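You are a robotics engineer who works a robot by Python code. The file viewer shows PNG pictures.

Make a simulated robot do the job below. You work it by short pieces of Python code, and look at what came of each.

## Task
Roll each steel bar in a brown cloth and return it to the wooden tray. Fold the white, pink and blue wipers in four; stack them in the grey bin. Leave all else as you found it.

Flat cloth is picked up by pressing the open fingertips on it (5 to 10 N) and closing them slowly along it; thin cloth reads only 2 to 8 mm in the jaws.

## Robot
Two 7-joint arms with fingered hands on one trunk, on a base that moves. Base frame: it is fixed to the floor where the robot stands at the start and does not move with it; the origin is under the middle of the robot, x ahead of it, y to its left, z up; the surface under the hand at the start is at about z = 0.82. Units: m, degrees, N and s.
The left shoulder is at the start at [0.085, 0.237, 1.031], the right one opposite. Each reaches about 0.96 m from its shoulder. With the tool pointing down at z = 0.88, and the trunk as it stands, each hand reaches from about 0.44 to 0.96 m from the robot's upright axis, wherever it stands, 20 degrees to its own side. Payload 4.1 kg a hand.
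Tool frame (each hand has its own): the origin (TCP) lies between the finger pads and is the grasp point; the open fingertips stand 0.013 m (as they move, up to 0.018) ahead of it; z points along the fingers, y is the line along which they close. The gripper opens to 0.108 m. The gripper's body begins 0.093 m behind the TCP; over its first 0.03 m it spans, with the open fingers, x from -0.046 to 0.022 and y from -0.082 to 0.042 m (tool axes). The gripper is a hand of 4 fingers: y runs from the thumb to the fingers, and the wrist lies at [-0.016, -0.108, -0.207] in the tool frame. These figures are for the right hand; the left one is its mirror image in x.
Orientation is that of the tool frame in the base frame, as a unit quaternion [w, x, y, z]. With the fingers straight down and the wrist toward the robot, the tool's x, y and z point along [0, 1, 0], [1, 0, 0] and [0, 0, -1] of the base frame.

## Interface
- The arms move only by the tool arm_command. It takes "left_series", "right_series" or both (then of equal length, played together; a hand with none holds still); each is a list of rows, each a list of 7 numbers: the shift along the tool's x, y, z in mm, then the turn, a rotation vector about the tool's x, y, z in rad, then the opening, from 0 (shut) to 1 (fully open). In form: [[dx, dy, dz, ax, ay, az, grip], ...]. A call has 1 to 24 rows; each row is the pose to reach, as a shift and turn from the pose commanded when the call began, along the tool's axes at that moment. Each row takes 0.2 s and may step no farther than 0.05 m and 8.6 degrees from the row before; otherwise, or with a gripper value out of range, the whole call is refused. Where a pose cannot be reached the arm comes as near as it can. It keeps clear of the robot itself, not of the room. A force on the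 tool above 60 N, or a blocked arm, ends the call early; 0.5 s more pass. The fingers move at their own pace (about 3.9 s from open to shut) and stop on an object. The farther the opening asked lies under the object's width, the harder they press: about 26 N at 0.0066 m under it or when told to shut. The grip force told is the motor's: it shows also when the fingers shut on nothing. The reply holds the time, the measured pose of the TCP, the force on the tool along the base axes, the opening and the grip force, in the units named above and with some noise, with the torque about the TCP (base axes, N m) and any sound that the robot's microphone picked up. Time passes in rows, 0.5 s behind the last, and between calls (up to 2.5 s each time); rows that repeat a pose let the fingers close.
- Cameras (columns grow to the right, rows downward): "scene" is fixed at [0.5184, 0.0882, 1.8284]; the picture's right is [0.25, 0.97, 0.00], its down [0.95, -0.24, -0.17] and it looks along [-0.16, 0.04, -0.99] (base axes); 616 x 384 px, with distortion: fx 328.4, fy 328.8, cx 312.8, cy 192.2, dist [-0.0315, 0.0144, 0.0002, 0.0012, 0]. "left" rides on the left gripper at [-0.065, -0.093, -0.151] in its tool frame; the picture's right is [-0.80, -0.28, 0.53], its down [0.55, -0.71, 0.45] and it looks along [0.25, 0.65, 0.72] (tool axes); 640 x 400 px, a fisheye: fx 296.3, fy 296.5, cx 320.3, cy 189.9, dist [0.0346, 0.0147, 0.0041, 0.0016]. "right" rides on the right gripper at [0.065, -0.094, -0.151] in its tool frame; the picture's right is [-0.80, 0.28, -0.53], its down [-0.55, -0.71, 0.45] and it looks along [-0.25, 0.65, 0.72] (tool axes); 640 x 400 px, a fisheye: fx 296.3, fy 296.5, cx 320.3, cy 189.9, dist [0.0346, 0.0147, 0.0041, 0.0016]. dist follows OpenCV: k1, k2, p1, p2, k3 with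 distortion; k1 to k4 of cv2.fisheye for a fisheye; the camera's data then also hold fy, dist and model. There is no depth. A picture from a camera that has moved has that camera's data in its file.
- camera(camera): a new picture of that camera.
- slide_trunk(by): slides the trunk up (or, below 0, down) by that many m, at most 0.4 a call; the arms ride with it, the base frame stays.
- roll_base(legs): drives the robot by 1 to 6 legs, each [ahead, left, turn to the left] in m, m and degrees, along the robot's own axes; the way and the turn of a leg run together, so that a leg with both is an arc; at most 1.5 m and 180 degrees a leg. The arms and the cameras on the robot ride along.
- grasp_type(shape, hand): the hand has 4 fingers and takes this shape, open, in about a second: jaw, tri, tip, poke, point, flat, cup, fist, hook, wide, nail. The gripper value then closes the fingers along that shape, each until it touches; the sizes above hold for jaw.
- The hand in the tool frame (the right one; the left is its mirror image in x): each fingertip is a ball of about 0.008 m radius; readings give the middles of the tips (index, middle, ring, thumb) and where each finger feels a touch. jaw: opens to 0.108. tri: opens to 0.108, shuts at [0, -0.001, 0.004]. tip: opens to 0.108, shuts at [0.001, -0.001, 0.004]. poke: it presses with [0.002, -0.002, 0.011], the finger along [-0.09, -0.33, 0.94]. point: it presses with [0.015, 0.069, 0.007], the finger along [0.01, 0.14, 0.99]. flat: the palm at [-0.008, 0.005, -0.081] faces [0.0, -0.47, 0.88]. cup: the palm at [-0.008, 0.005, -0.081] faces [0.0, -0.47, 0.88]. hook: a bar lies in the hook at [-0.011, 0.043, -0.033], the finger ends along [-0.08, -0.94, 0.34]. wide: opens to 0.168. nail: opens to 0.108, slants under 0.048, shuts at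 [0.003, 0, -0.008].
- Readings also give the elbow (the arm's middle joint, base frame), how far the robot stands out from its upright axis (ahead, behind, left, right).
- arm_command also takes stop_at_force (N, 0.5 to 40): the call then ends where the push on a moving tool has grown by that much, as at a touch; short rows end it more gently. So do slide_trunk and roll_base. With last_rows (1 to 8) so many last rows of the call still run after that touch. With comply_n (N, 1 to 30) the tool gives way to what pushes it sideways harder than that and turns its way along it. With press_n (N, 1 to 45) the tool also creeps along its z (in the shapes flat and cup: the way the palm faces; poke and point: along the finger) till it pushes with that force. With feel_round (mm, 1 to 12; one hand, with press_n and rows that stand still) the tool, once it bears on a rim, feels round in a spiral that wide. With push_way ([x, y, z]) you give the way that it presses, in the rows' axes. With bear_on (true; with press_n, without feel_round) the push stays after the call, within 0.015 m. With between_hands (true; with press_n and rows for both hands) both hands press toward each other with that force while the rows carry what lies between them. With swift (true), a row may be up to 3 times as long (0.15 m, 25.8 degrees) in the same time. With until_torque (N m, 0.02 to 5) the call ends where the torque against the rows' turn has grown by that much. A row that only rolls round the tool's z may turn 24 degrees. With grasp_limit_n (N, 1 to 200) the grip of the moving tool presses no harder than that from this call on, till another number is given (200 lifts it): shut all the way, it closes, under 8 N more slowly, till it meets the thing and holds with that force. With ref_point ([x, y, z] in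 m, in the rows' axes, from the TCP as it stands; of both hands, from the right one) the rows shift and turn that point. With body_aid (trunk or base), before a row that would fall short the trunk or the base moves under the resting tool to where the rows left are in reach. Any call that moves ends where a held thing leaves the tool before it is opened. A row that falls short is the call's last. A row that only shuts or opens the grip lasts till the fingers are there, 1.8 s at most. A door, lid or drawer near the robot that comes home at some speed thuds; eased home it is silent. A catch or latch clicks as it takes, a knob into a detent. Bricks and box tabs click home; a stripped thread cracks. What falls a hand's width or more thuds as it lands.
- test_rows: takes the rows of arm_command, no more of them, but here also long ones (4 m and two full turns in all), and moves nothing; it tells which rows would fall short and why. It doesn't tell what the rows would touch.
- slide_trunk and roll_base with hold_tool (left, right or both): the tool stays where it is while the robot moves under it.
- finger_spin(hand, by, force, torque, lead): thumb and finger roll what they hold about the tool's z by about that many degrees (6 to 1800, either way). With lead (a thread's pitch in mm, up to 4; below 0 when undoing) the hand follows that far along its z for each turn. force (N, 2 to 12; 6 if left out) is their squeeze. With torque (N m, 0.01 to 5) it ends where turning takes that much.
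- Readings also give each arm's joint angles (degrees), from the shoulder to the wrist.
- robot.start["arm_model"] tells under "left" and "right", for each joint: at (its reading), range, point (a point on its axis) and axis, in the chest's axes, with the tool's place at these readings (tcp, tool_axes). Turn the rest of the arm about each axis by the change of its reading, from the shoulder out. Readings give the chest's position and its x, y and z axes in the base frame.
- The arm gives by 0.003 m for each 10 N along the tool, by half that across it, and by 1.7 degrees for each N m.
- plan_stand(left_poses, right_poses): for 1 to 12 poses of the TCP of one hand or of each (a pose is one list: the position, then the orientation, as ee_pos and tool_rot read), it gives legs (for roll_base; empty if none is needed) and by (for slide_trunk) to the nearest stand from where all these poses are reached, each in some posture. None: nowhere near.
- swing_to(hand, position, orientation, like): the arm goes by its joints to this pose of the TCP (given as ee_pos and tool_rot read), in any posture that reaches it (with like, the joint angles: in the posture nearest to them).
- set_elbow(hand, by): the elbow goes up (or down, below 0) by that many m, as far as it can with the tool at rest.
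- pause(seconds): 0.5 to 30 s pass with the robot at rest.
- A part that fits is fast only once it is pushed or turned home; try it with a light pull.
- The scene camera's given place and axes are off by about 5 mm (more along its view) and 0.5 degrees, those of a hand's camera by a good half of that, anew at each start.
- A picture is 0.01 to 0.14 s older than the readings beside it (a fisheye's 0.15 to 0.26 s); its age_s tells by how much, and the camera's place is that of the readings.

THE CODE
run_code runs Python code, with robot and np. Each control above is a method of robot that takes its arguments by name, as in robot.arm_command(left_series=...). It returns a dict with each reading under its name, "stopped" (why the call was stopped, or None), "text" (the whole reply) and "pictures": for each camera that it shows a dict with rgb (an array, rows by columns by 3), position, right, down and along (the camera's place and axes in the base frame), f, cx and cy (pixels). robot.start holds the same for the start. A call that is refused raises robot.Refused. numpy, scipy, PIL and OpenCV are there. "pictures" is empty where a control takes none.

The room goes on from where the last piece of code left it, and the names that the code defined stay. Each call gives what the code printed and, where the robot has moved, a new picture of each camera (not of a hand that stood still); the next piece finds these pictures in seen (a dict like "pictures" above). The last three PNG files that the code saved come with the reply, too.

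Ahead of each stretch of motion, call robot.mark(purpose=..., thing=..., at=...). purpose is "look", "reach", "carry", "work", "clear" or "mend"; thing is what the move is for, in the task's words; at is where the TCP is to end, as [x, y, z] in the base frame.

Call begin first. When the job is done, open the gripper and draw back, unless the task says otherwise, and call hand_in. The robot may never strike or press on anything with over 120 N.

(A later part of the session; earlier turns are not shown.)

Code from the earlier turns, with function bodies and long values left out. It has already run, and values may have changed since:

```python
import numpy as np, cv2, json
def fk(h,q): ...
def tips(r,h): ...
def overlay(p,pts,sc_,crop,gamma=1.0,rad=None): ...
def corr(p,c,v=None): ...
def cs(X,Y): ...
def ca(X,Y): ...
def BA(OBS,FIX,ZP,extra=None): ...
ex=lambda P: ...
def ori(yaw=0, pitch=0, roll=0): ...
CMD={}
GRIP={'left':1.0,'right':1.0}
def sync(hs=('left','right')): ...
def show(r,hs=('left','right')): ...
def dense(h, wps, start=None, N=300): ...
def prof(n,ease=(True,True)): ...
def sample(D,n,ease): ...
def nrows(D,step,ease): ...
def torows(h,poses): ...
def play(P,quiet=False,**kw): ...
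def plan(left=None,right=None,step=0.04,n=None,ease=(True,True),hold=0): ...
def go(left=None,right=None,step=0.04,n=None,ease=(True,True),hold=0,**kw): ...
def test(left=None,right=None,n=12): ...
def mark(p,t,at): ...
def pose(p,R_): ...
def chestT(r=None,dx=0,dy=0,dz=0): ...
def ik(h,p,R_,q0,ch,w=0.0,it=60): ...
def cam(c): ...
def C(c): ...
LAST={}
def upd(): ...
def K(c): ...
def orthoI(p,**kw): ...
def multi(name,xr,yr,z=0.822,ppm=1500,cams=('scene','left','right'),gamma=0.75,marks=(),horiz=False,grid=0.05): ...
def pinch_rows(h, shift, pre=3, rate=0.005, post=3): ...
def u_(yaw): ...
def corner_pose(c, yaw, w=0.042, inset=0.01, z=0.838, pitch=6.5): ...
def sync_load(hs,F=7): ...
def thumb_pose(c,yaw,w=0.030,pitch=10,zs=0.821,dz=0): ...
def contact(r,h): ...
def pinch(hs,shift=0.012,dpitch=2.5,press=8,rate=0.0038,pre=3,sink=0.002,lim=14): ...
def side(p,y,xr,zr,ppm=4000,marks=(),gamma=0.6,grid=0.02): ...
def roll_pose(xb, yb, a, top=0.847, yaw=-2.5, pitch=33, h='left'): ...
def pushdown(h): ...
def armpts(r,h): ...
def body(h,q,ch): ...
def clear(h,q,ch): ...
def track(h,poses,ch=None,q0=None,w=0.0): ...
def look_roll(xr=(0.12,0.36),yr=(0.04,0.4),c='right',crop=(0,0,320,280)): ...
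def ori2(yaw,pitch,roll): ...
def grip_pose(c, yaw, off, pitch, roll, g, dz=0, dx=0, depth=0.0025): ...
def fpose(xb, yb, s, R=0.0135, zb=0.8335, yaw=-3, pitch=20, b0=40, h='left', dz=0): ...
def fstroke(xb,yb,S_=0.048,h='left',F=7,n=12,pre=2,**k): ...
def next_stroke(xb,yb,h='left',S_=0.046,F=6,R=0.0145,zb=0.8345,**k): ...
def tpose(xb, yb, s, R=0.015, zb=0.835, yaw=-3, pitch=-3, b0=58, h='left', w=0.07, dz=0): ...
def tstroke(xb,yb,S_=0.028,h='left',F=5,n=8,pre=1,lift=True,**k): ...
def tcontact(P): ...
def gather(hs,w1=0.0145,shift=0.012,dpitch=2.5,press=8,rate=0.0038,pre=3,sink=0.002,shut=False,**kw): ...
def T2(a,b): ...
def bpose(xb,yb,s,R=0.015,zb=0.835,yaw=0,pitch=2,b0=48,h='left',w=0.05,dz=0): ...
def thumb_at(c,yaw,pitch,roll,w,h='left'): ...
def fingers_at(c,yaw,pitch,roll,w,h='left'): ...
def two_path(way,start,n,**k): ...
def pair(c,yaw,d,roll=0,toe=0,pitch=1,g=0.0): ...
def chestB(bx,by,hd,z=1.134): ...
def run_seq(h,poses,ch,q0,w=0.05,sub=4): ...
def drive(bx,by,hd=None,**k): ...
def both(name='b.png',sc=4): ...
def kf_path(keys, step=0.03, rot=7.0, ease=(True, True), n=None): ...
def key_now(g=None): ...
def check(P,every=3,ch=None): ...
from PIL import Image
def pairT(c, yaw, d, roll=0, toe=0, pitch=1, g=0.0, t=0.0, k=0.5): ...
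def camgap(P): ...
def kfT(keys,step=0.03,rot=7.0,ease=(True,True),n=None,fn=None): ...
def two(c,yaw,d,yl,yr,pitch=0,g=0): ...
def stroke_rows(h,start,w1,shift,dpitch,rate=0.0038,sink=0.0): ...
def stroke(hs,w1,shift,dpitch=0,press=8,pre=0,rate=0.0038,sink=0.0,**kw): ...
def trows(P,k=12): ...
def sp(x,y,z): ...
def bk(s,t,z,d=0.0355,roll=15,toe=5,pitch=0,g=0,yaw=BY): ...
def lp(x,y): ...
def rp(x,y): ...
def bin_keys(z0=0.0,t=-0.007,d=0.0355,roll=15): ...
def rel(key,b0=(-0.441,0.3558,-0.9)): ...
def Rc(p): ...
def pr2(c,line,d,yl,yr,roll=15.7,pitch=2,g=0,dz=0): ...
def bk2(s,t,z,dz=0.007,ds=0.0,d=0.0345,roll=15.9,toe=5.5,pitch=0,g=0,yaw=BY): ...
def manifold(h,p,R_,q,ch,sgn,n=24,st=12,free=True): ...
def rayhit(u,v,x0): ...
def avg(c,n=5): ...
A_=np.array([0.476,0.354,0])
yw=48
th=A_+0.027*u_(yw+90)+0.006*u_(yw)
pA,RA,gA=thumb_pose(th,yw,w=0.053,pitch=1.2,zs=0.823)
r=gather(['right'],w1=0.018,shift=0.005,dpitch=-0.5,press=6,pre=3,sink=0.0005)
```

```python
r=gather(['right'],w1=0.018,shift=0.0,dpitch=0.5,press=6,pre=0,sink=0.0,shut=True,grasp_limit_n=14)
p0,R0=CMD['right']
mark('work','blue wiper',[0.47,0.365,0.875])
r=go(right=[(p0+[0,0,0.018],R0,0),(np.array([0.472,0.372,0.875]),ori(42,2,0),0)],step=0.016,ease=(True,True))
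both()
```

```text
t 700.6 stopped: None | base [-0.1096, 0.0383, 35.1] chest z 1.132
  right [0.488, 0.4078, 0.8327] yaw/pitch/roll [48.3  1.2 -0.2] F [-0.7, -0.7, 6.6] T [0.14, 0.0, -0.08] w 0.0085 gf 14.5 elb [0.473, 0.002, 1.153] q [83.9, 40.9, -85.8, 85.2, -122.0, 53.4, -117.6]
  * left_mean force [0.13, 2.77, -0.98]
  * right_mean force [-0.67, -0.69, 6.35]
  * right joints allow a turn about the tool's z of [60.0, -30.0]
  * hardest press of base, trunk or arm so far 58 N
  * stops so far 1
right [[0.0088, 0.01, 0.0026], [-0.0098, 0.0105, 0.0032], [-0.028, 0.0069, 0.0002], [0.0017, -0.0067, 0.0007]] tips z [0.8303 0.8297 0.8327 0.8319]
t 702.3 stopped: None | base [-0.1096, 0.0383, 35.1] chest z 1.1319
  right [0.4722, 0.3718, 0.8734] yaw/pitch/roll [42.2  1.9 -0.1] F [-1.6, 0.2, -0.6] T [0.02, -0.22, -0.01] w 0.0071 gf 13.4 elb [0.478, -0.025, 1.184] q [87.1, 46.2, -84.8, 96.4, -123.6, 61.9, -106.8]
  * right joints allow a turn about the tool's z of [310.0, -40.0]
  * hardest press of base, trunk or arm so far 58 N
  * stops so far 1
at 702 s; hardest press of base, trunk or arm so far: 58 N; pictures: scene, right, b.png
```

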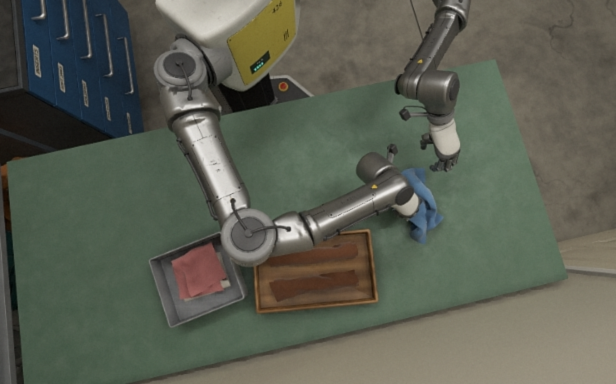

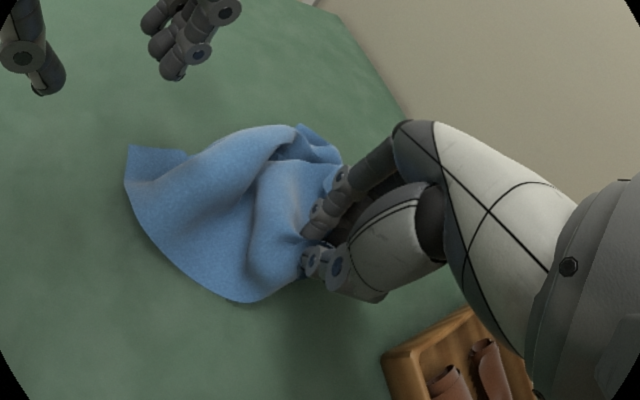

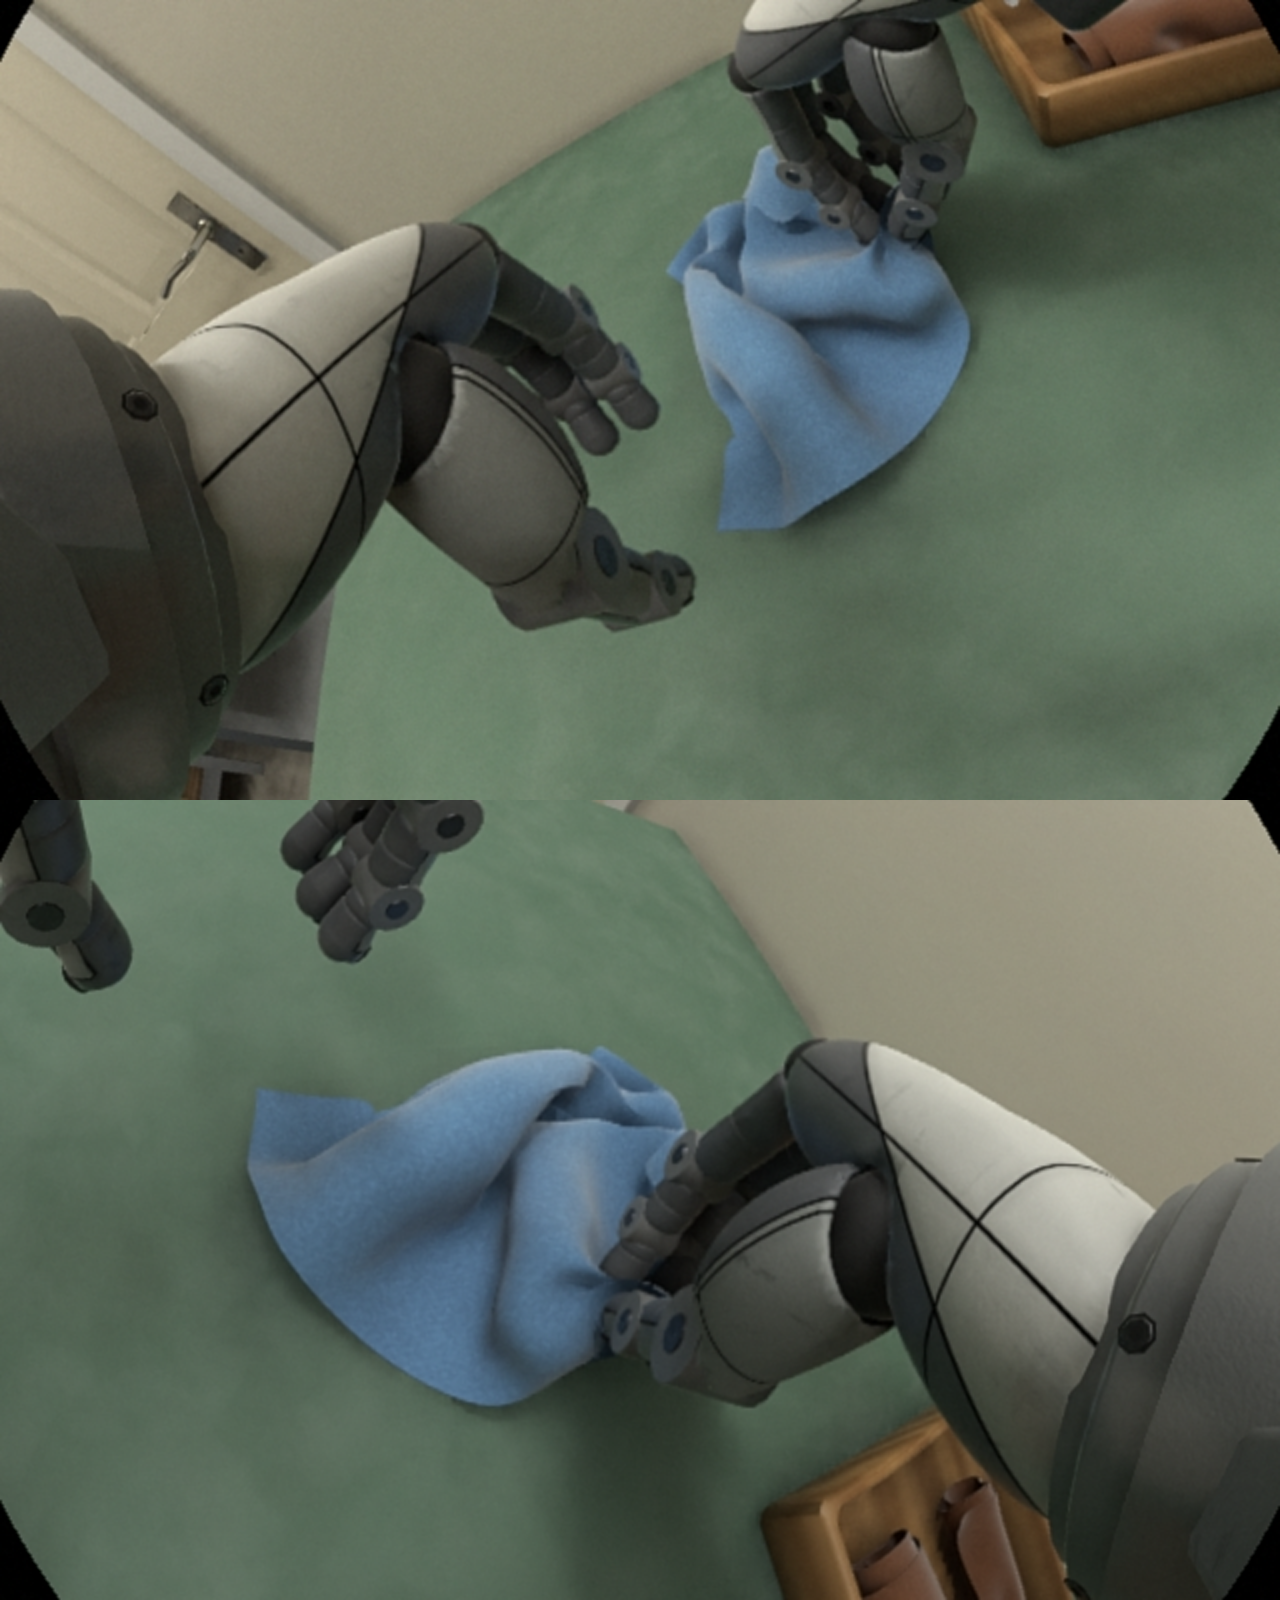

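```python
Lh=(np.array([0.405,0.478,0.882]),ori(0,1.2,0),0.053/0.108)
P=plan(left=[Lh],right=[(np.array([0.452,0.305,0.868]),ori(28,2,0),0)],step=0.02)
print(len(P['left']),camgap(P)); check(P,every=2)
mark('reach','blue wiper',Lh[0])
r=play(P)
avg('left',3);avg('right',3);LAST['scene']=cam('scene')
mk=[tuple(x[:2]) for x in tips(r,'left')]
multi('m.png',(0.33,0.59),(0.29,0.55),z=0.823,ppm=2000,horiz=True,grid=0.02,marks=mk,cams=('left','right')); both()
```

```text
6 0.08672095915638887
left err 0.0000 margin [(25, 3), (28, 3), (32, 3), (33, 3)] clear 0.185 [ 65.  48. -66. 111.  51. -62.  45.]
right err 0.0000 margin [(39, 4), (38, 4), (35, 3), (35, 3)] clear 0.174 [  92.   50.  -92.  109. -126.   72.  -84.]
t 704.1 stopped: None | base [-0.1096, 0.0383, 35.1] chest z 1.132
  left [0.4049, 0.4771, 0.882] yaw/pitch/roll [-0.   1.5  0. ] F [-1.0, 1.5, 0.1] T [-0.4, -0.19, -0.12] w 0.0515 gf 0.1 elb [-0.024, 0.627, 1.051] q [62.7, 46.2, -63.0, 110.9, 50.4, -63.7, 44.3]
  right [0.4516, 0.3042, 0.8666] yaw/pitch/roll [27.9  1.6 -0.2] F [-0.8, -0.1, 0.3] T [0.08, -0.12, 0.14] w 0.007 gf 14.5 elb [0.482, -0.052, 1.187] q [86.4, 50.1, -85.3, 109.1, -127.9, 75.5, -87.3]
  * left joints allow a turn about the tool's z of [200.0, -60.0]
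  * right joints allow a turn about the tool's z of [290.0, -50.0]
  * hardest press of base, trunk or arm so far 58 N
  * stops so far 1
at 704 s; hardest press of base, trunk or arm so far: 58 N; pictures: scene, right, left, m.png, b.png
```

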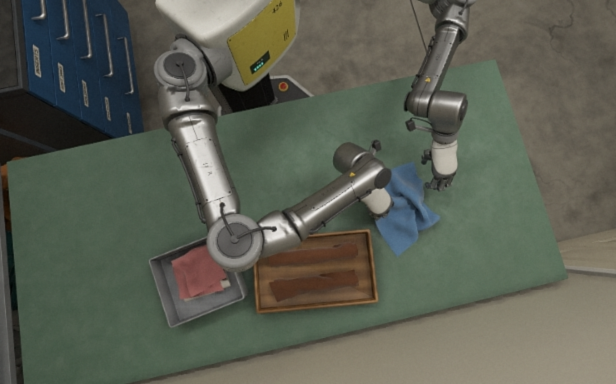

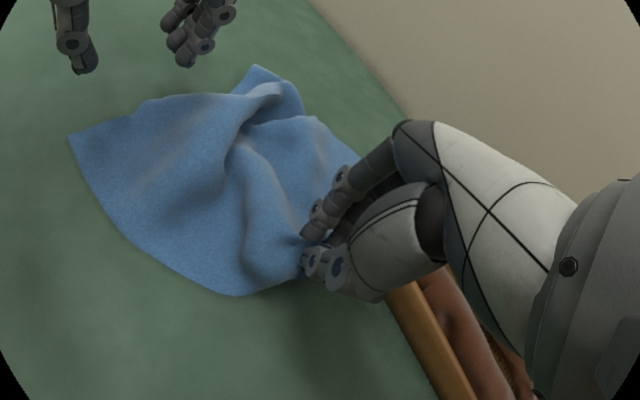

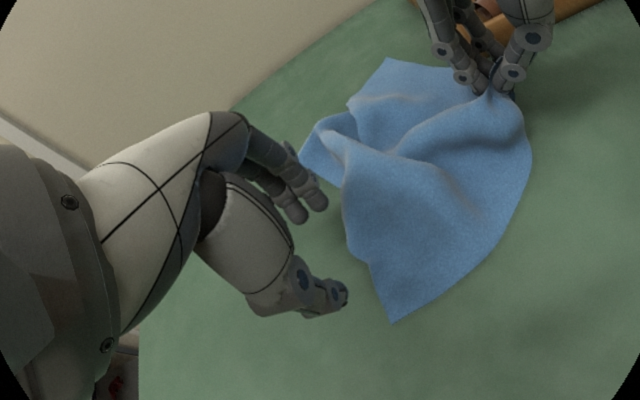

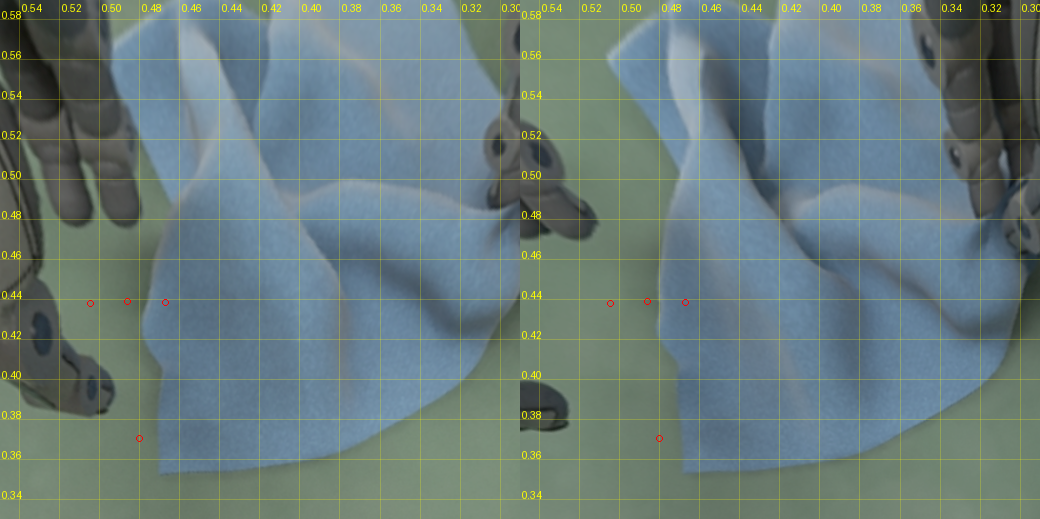

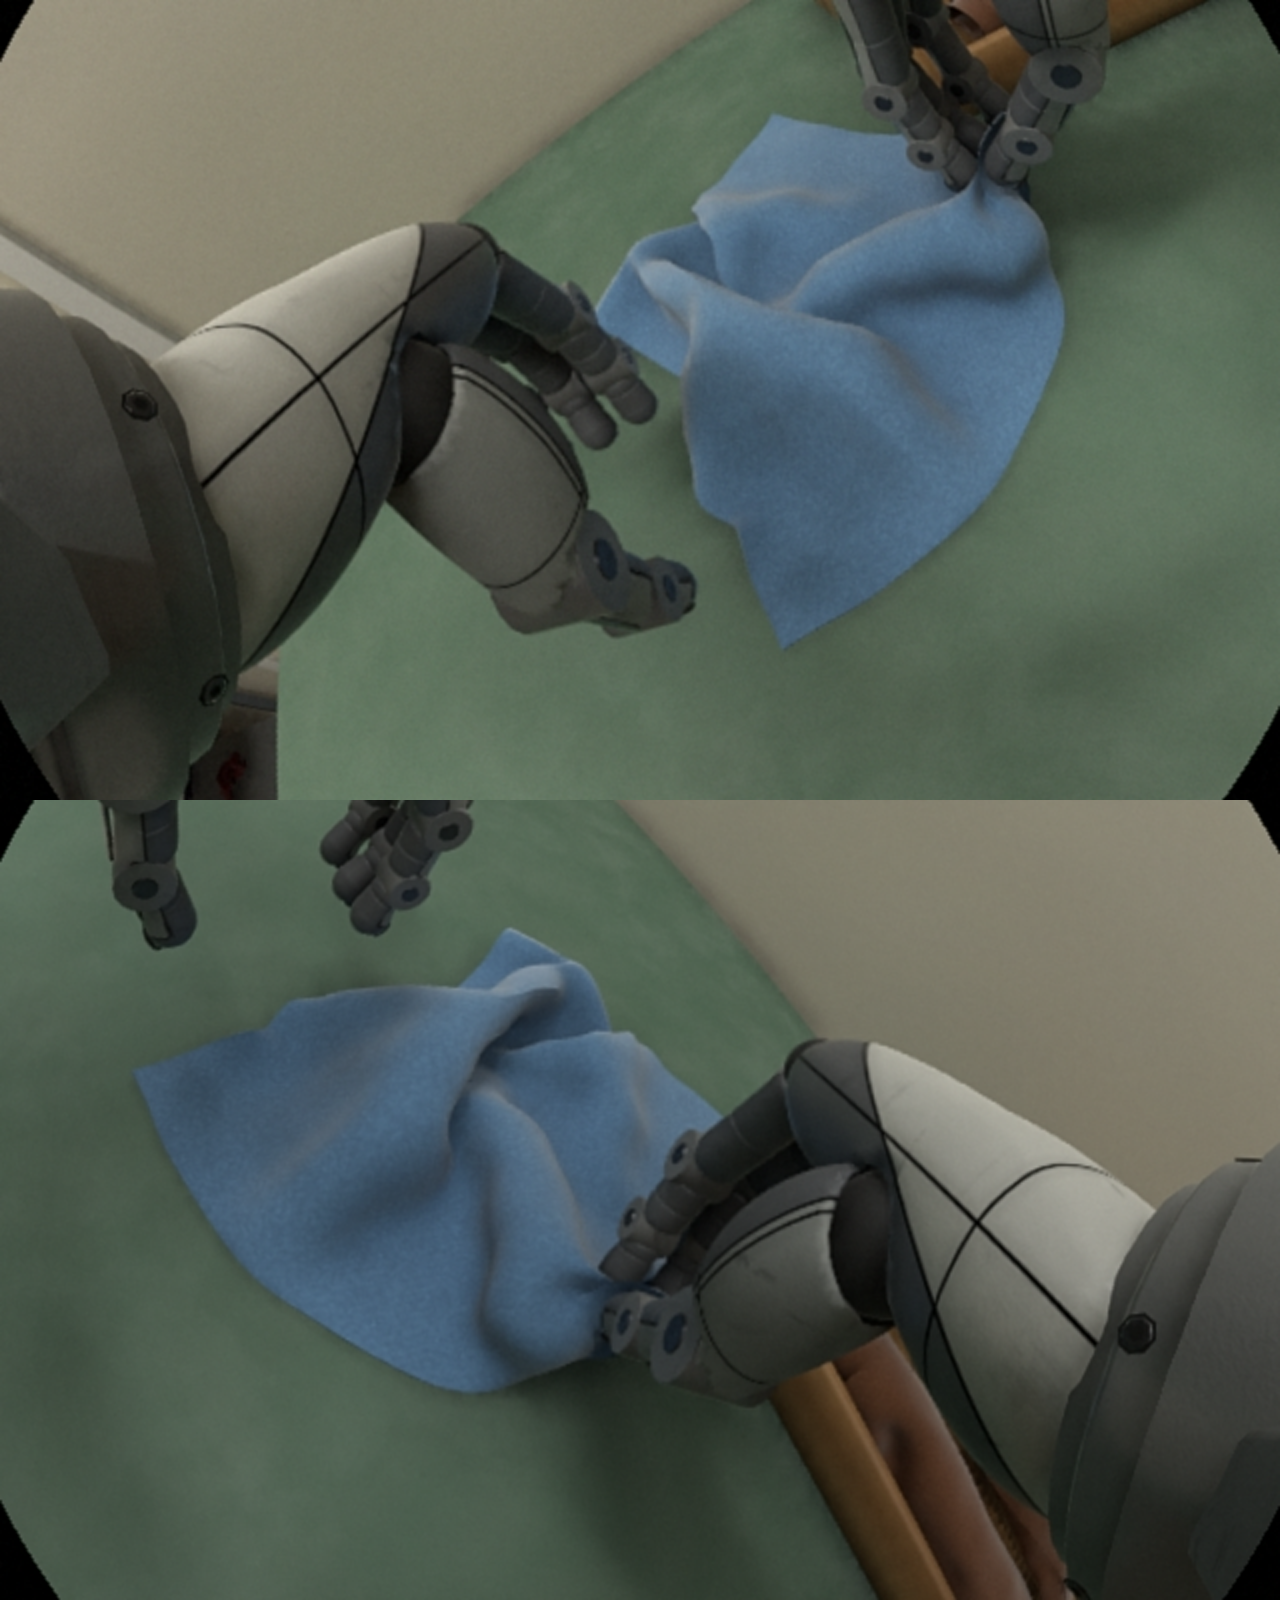

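```python
pB,RB,gB=thumb_pose((0.3585,0.446),-10,w=0.051,pitch=1.2,zs=0.823); print(pB)
mark('reach','blue wiper',pB)
r=go(left=[(pB+[0,0.002,0.016],RB,gB),(pB,RB,gB)],step=0.018,quiet=True,grasp_limit_n=200)
print(r['left_gripper_width'],tips(r,'left').round(4))
mark('work','blue wiper',pB)
r=gather(['left'],w1=0.018,shift=0.005,dpitch=-0.5,press=6,pre=3,sink=0.0005)
both()
```

```text
[0.39378183 0.43977886 0.83645324]
0.0514 [[0.425  0.424  0.8327]
 [0.4279 0.4431 0.8336]
 [0.431  0.4606 0.8372]
 [0.36   0.4482 0.8329]]
t 708.9 stopped: None | base [-0.1096, 0.0383, 35.1] chest z 1.1315
  left [0.3988, 0.4386, 0.8312] yaw/pitch/roll [-9.9  0.8  0.1] F [-0.6, 1.0, 2.2] T [-0.25, -0.12, 0.01] w 0.0158 gf 9.3 elb [-0.021, 0.618, 1.026] q [60.1, 43.8, -67.0, 110.6, 49.5, -58.0, 37.3]
  * left joints allow a turn about the tool's z of [190.0, -50.0]
  * hardest press of base, trunk or arm so far 58 N
  * stops so far 1
left [[-0.0087, 0.0107, 0.0023], [0.0098, 0.0111, 0.001], [0.0262, 0.0134, 0.001], [-0.0018, -0.0021, -0.0019]] tips z [0.829  0.8304 0.8304 0.8331]
at 709 s; hardest press of base, trunk or arm so far: 58 N; pictures: scene, left, b.png
```

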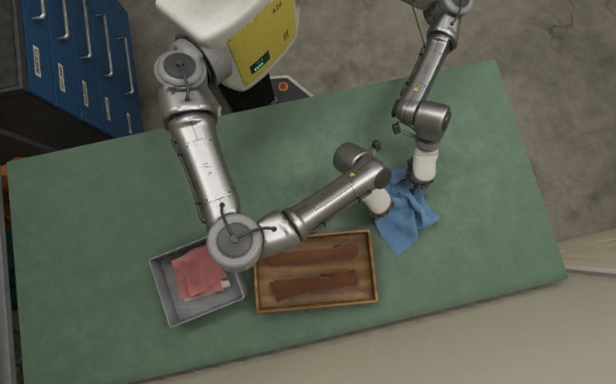

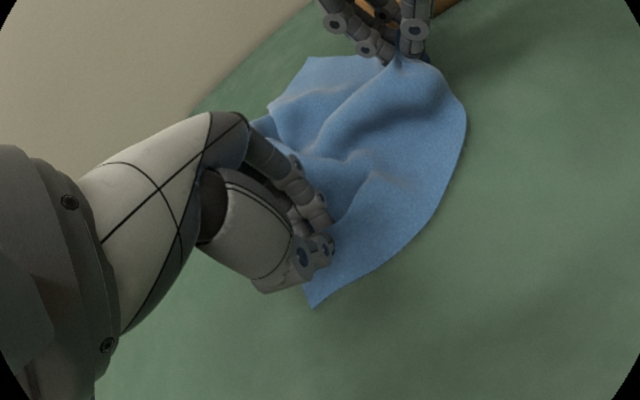

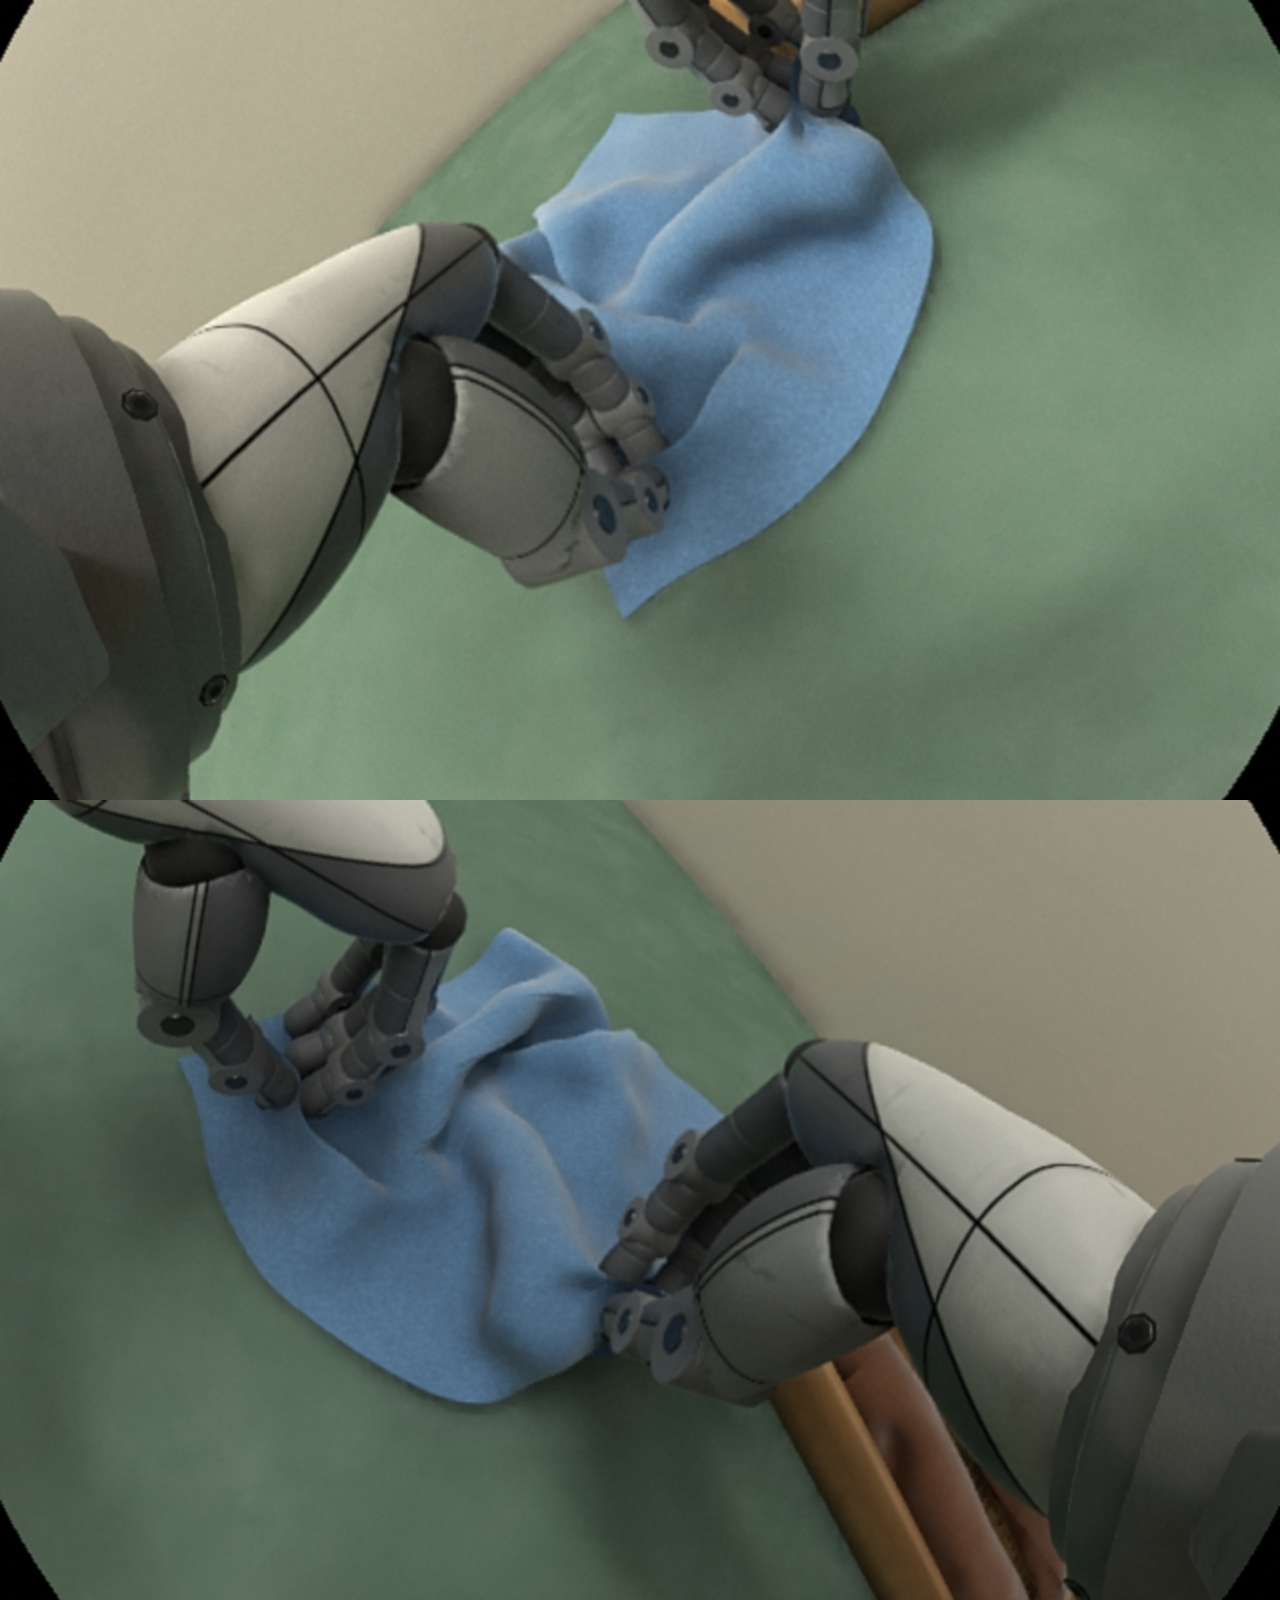

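```python
p0,R0=CMD['left']
pB,RB,gB=thumb_pose((0.362,0.445),-14,w=0.066,pitch=3.0,zs=0.823); print(pB)
mark('mend','blue wiper',pB)
r=go(left=[(p0+[0,0,0.014],R0,0.024/0.108),(pB+[0,0,0.016],RB,gB)],n=9,quiet=True)
avg('left',3);avg('right',3)
mk=[tuple(x[:2]) for x in tips(r,'left')]
multi('m.png',(0.33,0.59),(0.29,0.55),z=0.823,ppm=2000,horiz=True,grid=0.02,marks=mk,cams=('left','right')); both(); show(r,['left'])
```

```text
[0.40360199 0.43462746 0.83796444]
t 711.2 stopped: None | base [-0.1096, 0.0383, 35.1] chest z 1.1316
  left [0.4038, 0.4342, 0.8552] yaw/pitch/roll [-14.1   2.8   0. ] F [1.2, 1.8, -0.1] T [-0.27, 0.08, -0.19] w 0.0506 gf 0.1 elb [-0.02, 0.622, 1.039] q [61.7, 44.8, -65.7, 111.4, 53.4, -56.0, 32.8]
  * left joints allow a turn about the tool's z of [190.0, -50.0]
  * hardest press of base, trunk or arm so far 58 N
  * stops so far 1
at 711 s; hardest press of base, trunk or arm so far: 58 N; pictures: scene, left, m.png, b.png
```

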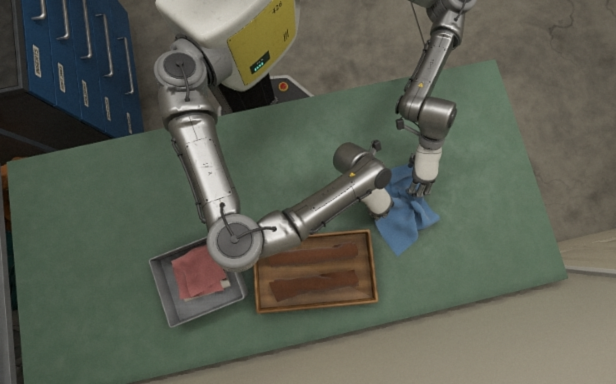

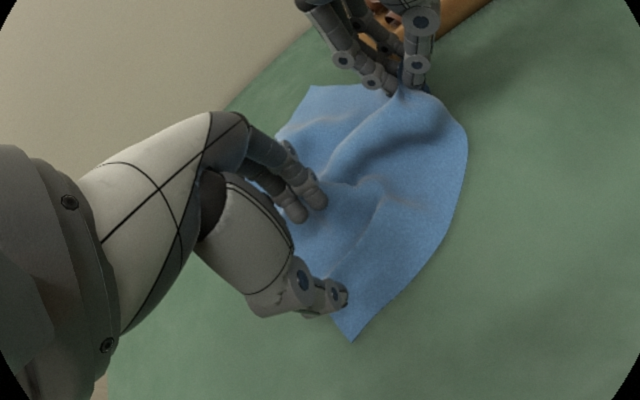

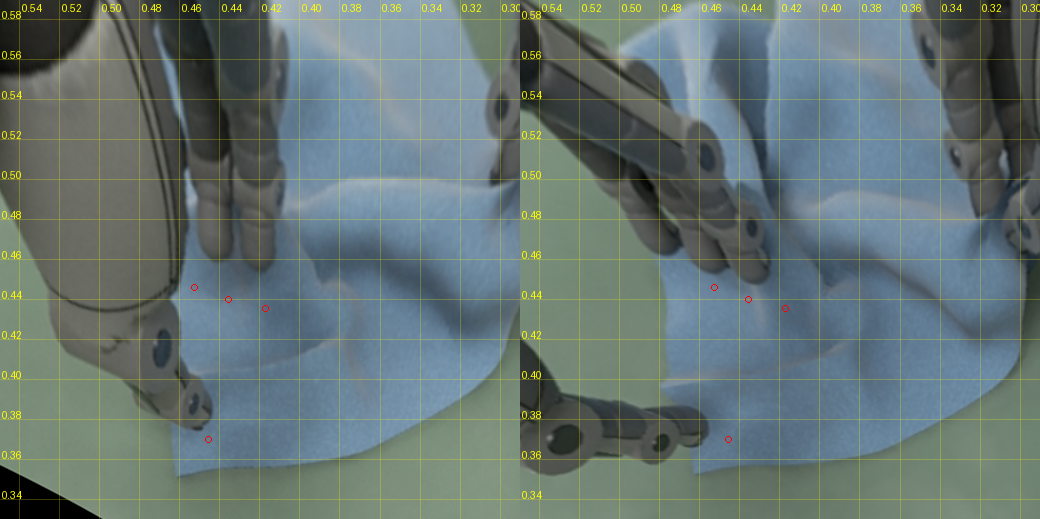

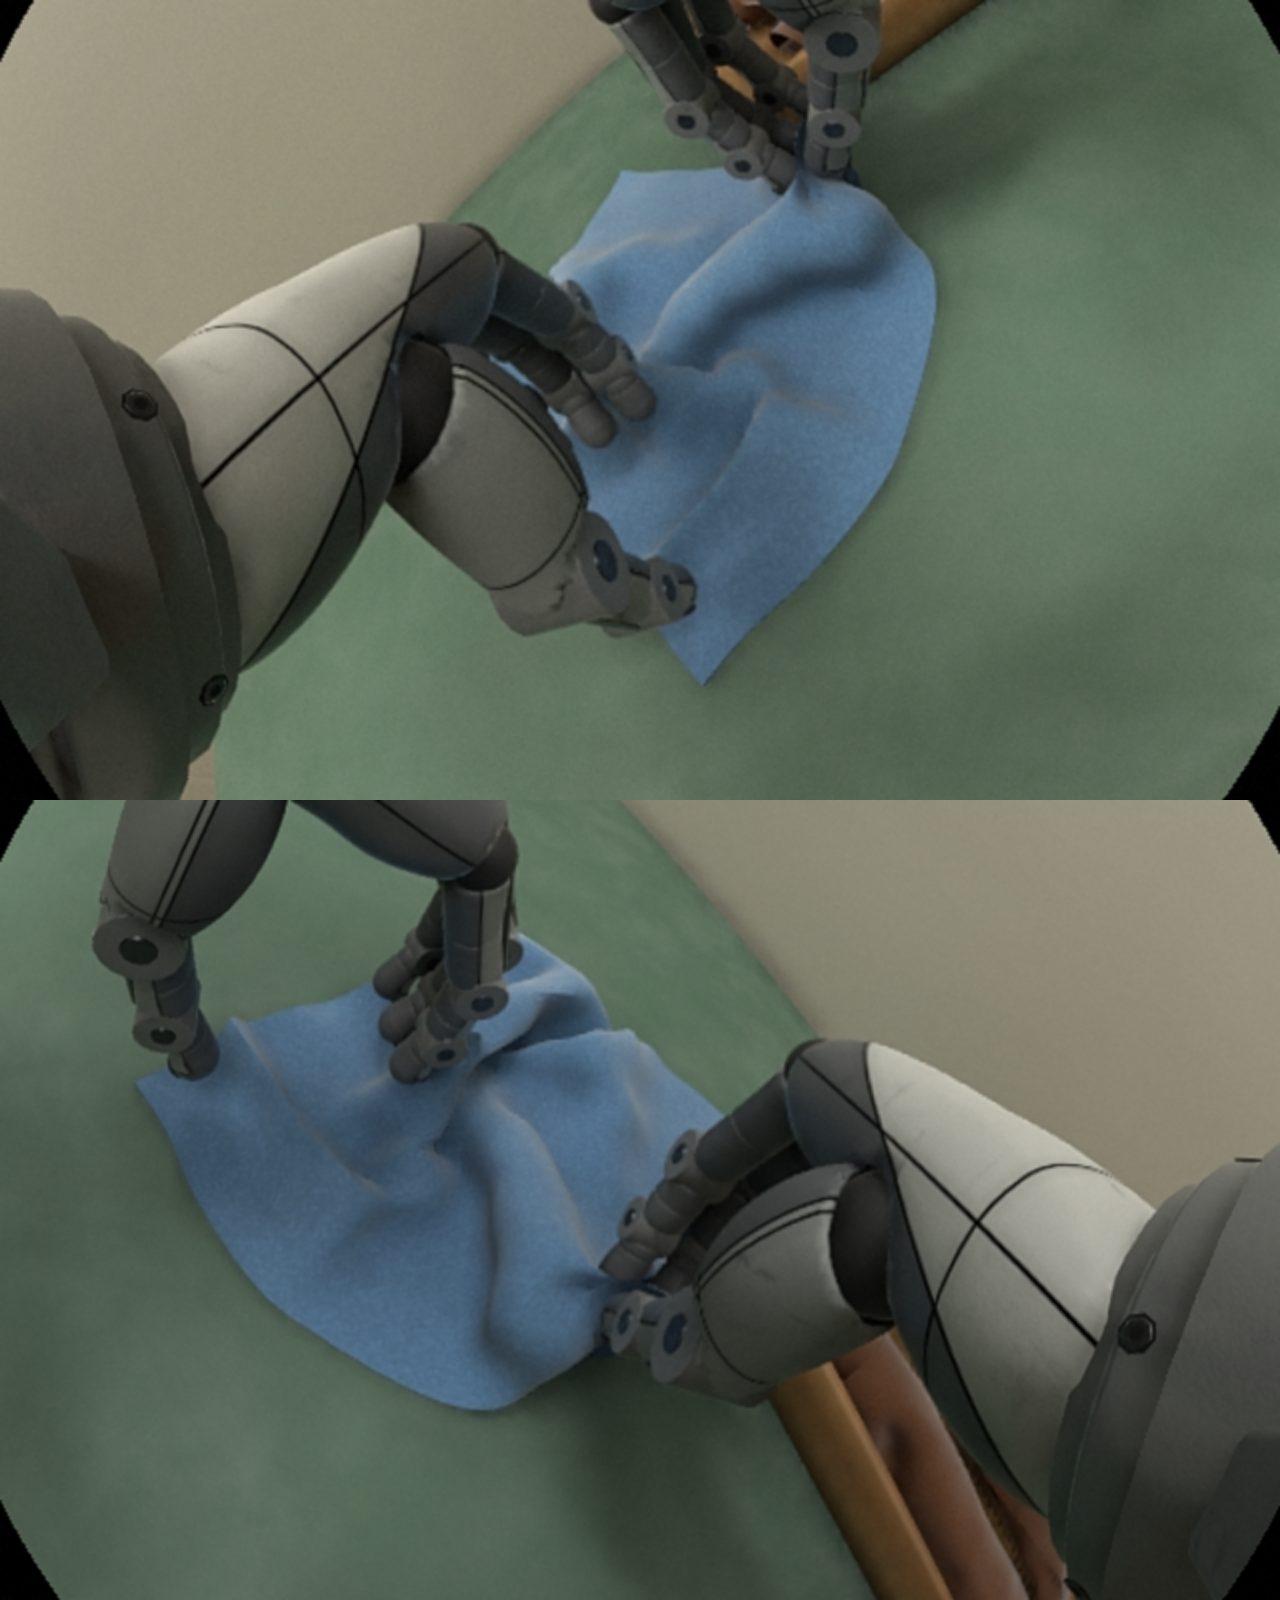

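```python
pB,RB,gB=thumb_pose((0.3615,0.442),-12,w=0.066,pitch=3.0,zs=0.8215)
mark('mend','blue wiper',pB)
r=go(left=[(pB,RB,gB)],n=4,quiet=True)
print(r['left_gripper_width'],r['left_force'],tips(r,'left').round(4))
mark('work','blue wiper',pB)
r=gather(['left'],w1=0.019,shift=-0.013,dpitch=-0.5,press=7,pre=3,sink=0.0)
both()
```

```text
Traceback (most recent call last):
  File "code273", line 4, in <module>
    print(r['left_gripper_width'],r['left_force'],tips(r,'left').round(4))
                                  ~^^^^^^^^^^^^^^
KeyError: 'left_force'
at 713 s; hardest press of base, trunk or arm so far: 58 N; pictures: scene, left
```

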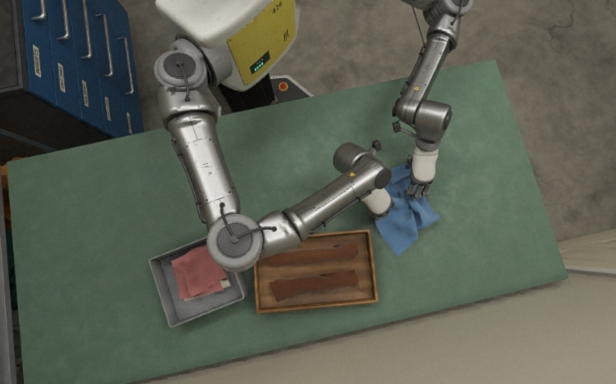

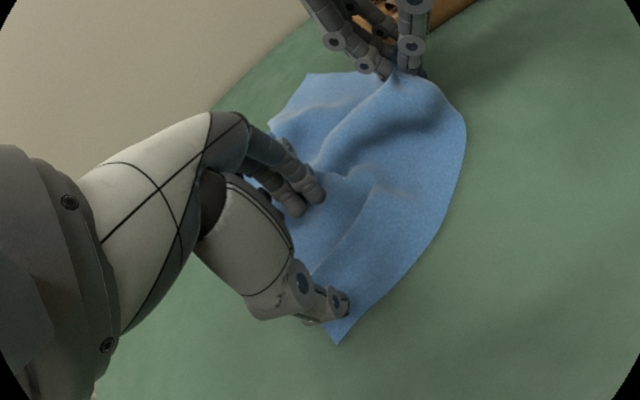

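```python
show(r,['left']); print(tips(r,'left').round(4))
mark('work','blue wiper',pB)
r=gather(['left'],w1=0.019,shift=-0.013,dpitch=-0.5,press=7,pre=2,sink=0.0)
both()
```

```text
t 712.7 stopped: None | base [-0.1096, 0.0383, 35.1] chest z 1.1316
  left [0.4029, 0.4329, 0.8374] yaw/pitch/roll [-12.2   2.6  -0.2] F [-1.3, 2.3, 0.8] T [-0.38, -0.21, -0.12] w 0.0635 gf 0.0 elb [-0.022, 0.618, 1.025] q [59.8, 43.8, -66.1, 110.8, 50.1, -56.1, 35.0]
  * left joints allow a turn about the tool's z of [190.0, -50.0]
  * hardest press of base, trunk or arm so far 58 N
  * stops so far 1
[[0.441  0.4149 0.8352]
 [0.4445 0.4343 0.8354]
 [0.4493 0.4521 0.8388]
 [0.3644 0.4458 0.8334]]
t 715.4 stopped: stopped in row 11 (left hand): the held thing left the tool; the commanded pose is now the measured one | base [-0.1096, 0.0383, 35.1] chest z 1.1315
  left [0.3957, 0.4343, 0.8314] yaw/pitch/roll [-12.3   2.5  -0.2] F [0.1, 1.7, 1.6] T [-0.27, 0.02, -0.06] w 0.0206 gf 20.7 elb [-0.028, 0.619, 1.022] q [58.9, 44.4, -66.2, 111.6, 49.6, -56.0, 35.0]
  * left joints allow a turn about the tool's z of [190.0, -50.0]
  * hardest press of base, trunk or arm so far 58 N
  * stops so far 1
  * stopped in row 11 (left hand) the held thing left the tool; the commanded pose is now the measured one
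left [[-0.0076, 0.0129, 0.0022], [0.0099, 0.013, 0.0011], [0.0267, 0.0174, -0.0005], [-0.0034, 0.0006, -0.0027]] tips z [0.8298 0.8308 0.8325 0.8341]
at 716 s; hardest press of base, trunk or arm so far: 58 N; pictures: scene, left, b.png
```

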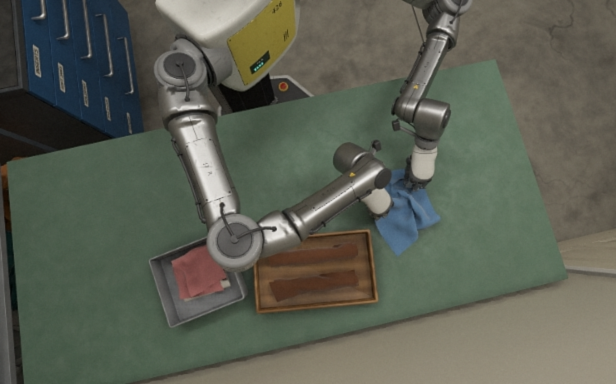

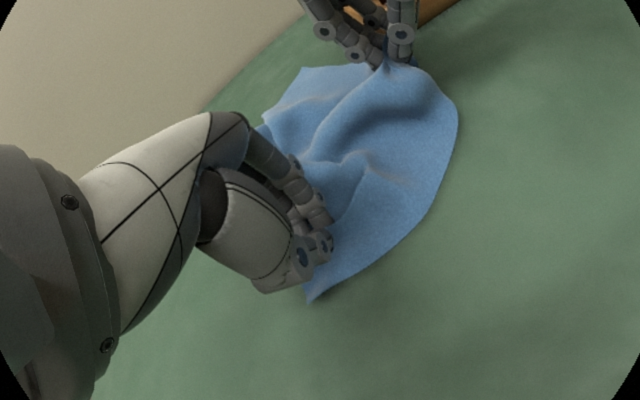

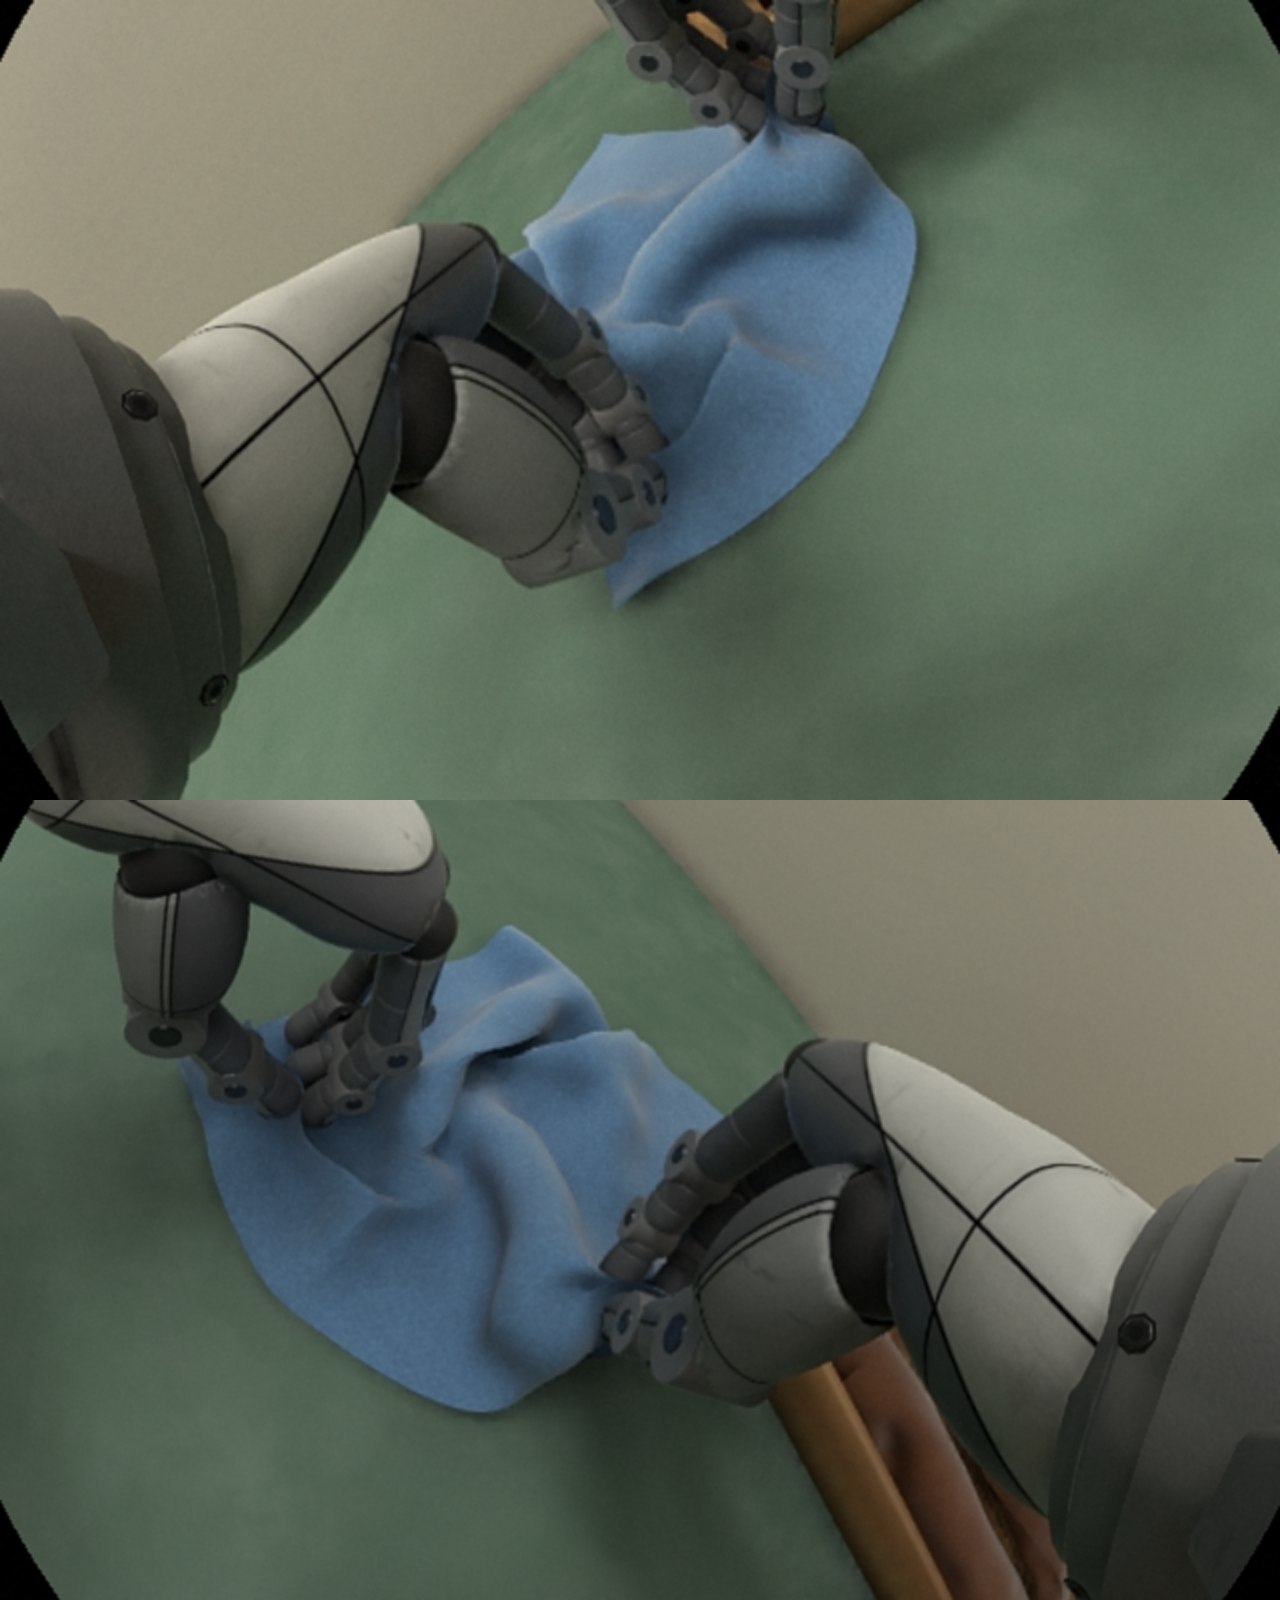

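```python
sync(['left']); GRIP['left']=0.02/0.108
p0,R0=CMD['left']
RB=ori(-12,0.5,0); gB=0.061/0.108; pB=np.array([0.400,0.434,0.8345])
mark('mend','blue wiper',pB)
r=go(left=[(p0+[0,0,0.012],RB,0.03/0.108),(pB+[0,0,0.012],RB,0.055/0.108),(pB+[0,0,0.007],RB,gB),(pB,RB,gB)],n=10,quiet=True,grasp_limit_n=200)
show(r,['left']); print(tips(r,'left').round(4))
mark('work','blue wiper',pB)
r=gather(['left'],w1=0.036,shift=-0.010,dpitch=0,press=9,pre=3,sink=0.001)
both()
```

```text
t 718.2 stopped: None | base [-0.1096, 0.0383, 35.1] chest z 1.1316
  left [0.4002, 0.4341, 0.835] yaw/pitch/roll [-12.    0.7  -0.1] F [-0.6, 1.6, 0.0] T [-0.27, -0.27, -0.15] w 0.0588 gf 0.1 elb [-0.017, 0.617, 1.029] q [60.7, 43.5, -66.5, 110.4, 51.7, -57.9, 34.7]
  * left joints allow a turn about the tool's z of [190.0, -50.0]
  * hardest press of base, trunk or arm so far 58 N
  * stops so far 1
[[0.4356 0.4172 0.831 ]
 [0.4397 0.4352 0.8311]
 [0.4428 0.4534 0.8344]
 [0.3635 0.4462 0.8318]]
t 720.7 stopped: None | base [-0.1095, 0.0383, 35.1] chest z 1.1317
  left [0.3922, 0.4351, 0.8334] yaw/pitch/roll [-12.1   0.7  -0. ] F [1.5, 1.2, 12.2] T [-0.21, -0.07, -0.06] w 0.0361 gf 0.2 elb [-0.025, 0.62, 1.027] q [59.8, 44.4, -66.4, 111.6, 51.1, -57.8, 34.8]
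  * left joints allow a turn about the tool's z of [190.0, -50.0]
  * hardest press of base, trunk or arm so far 58 N
  * stops so far 1
left [[-0.0096, 0.0275, 0.0046], [0.0092, 0.0264, 0.0039], [0.0283, 0.027, 0.0019], [0.0022, -0.0263, 0.0033]] tips z [0.8292 0.8298 0.8318 0.8298]
at 721 s; hardest press of base, trunk or arm so far: 58 N; pictures: scene, left, b.png
```

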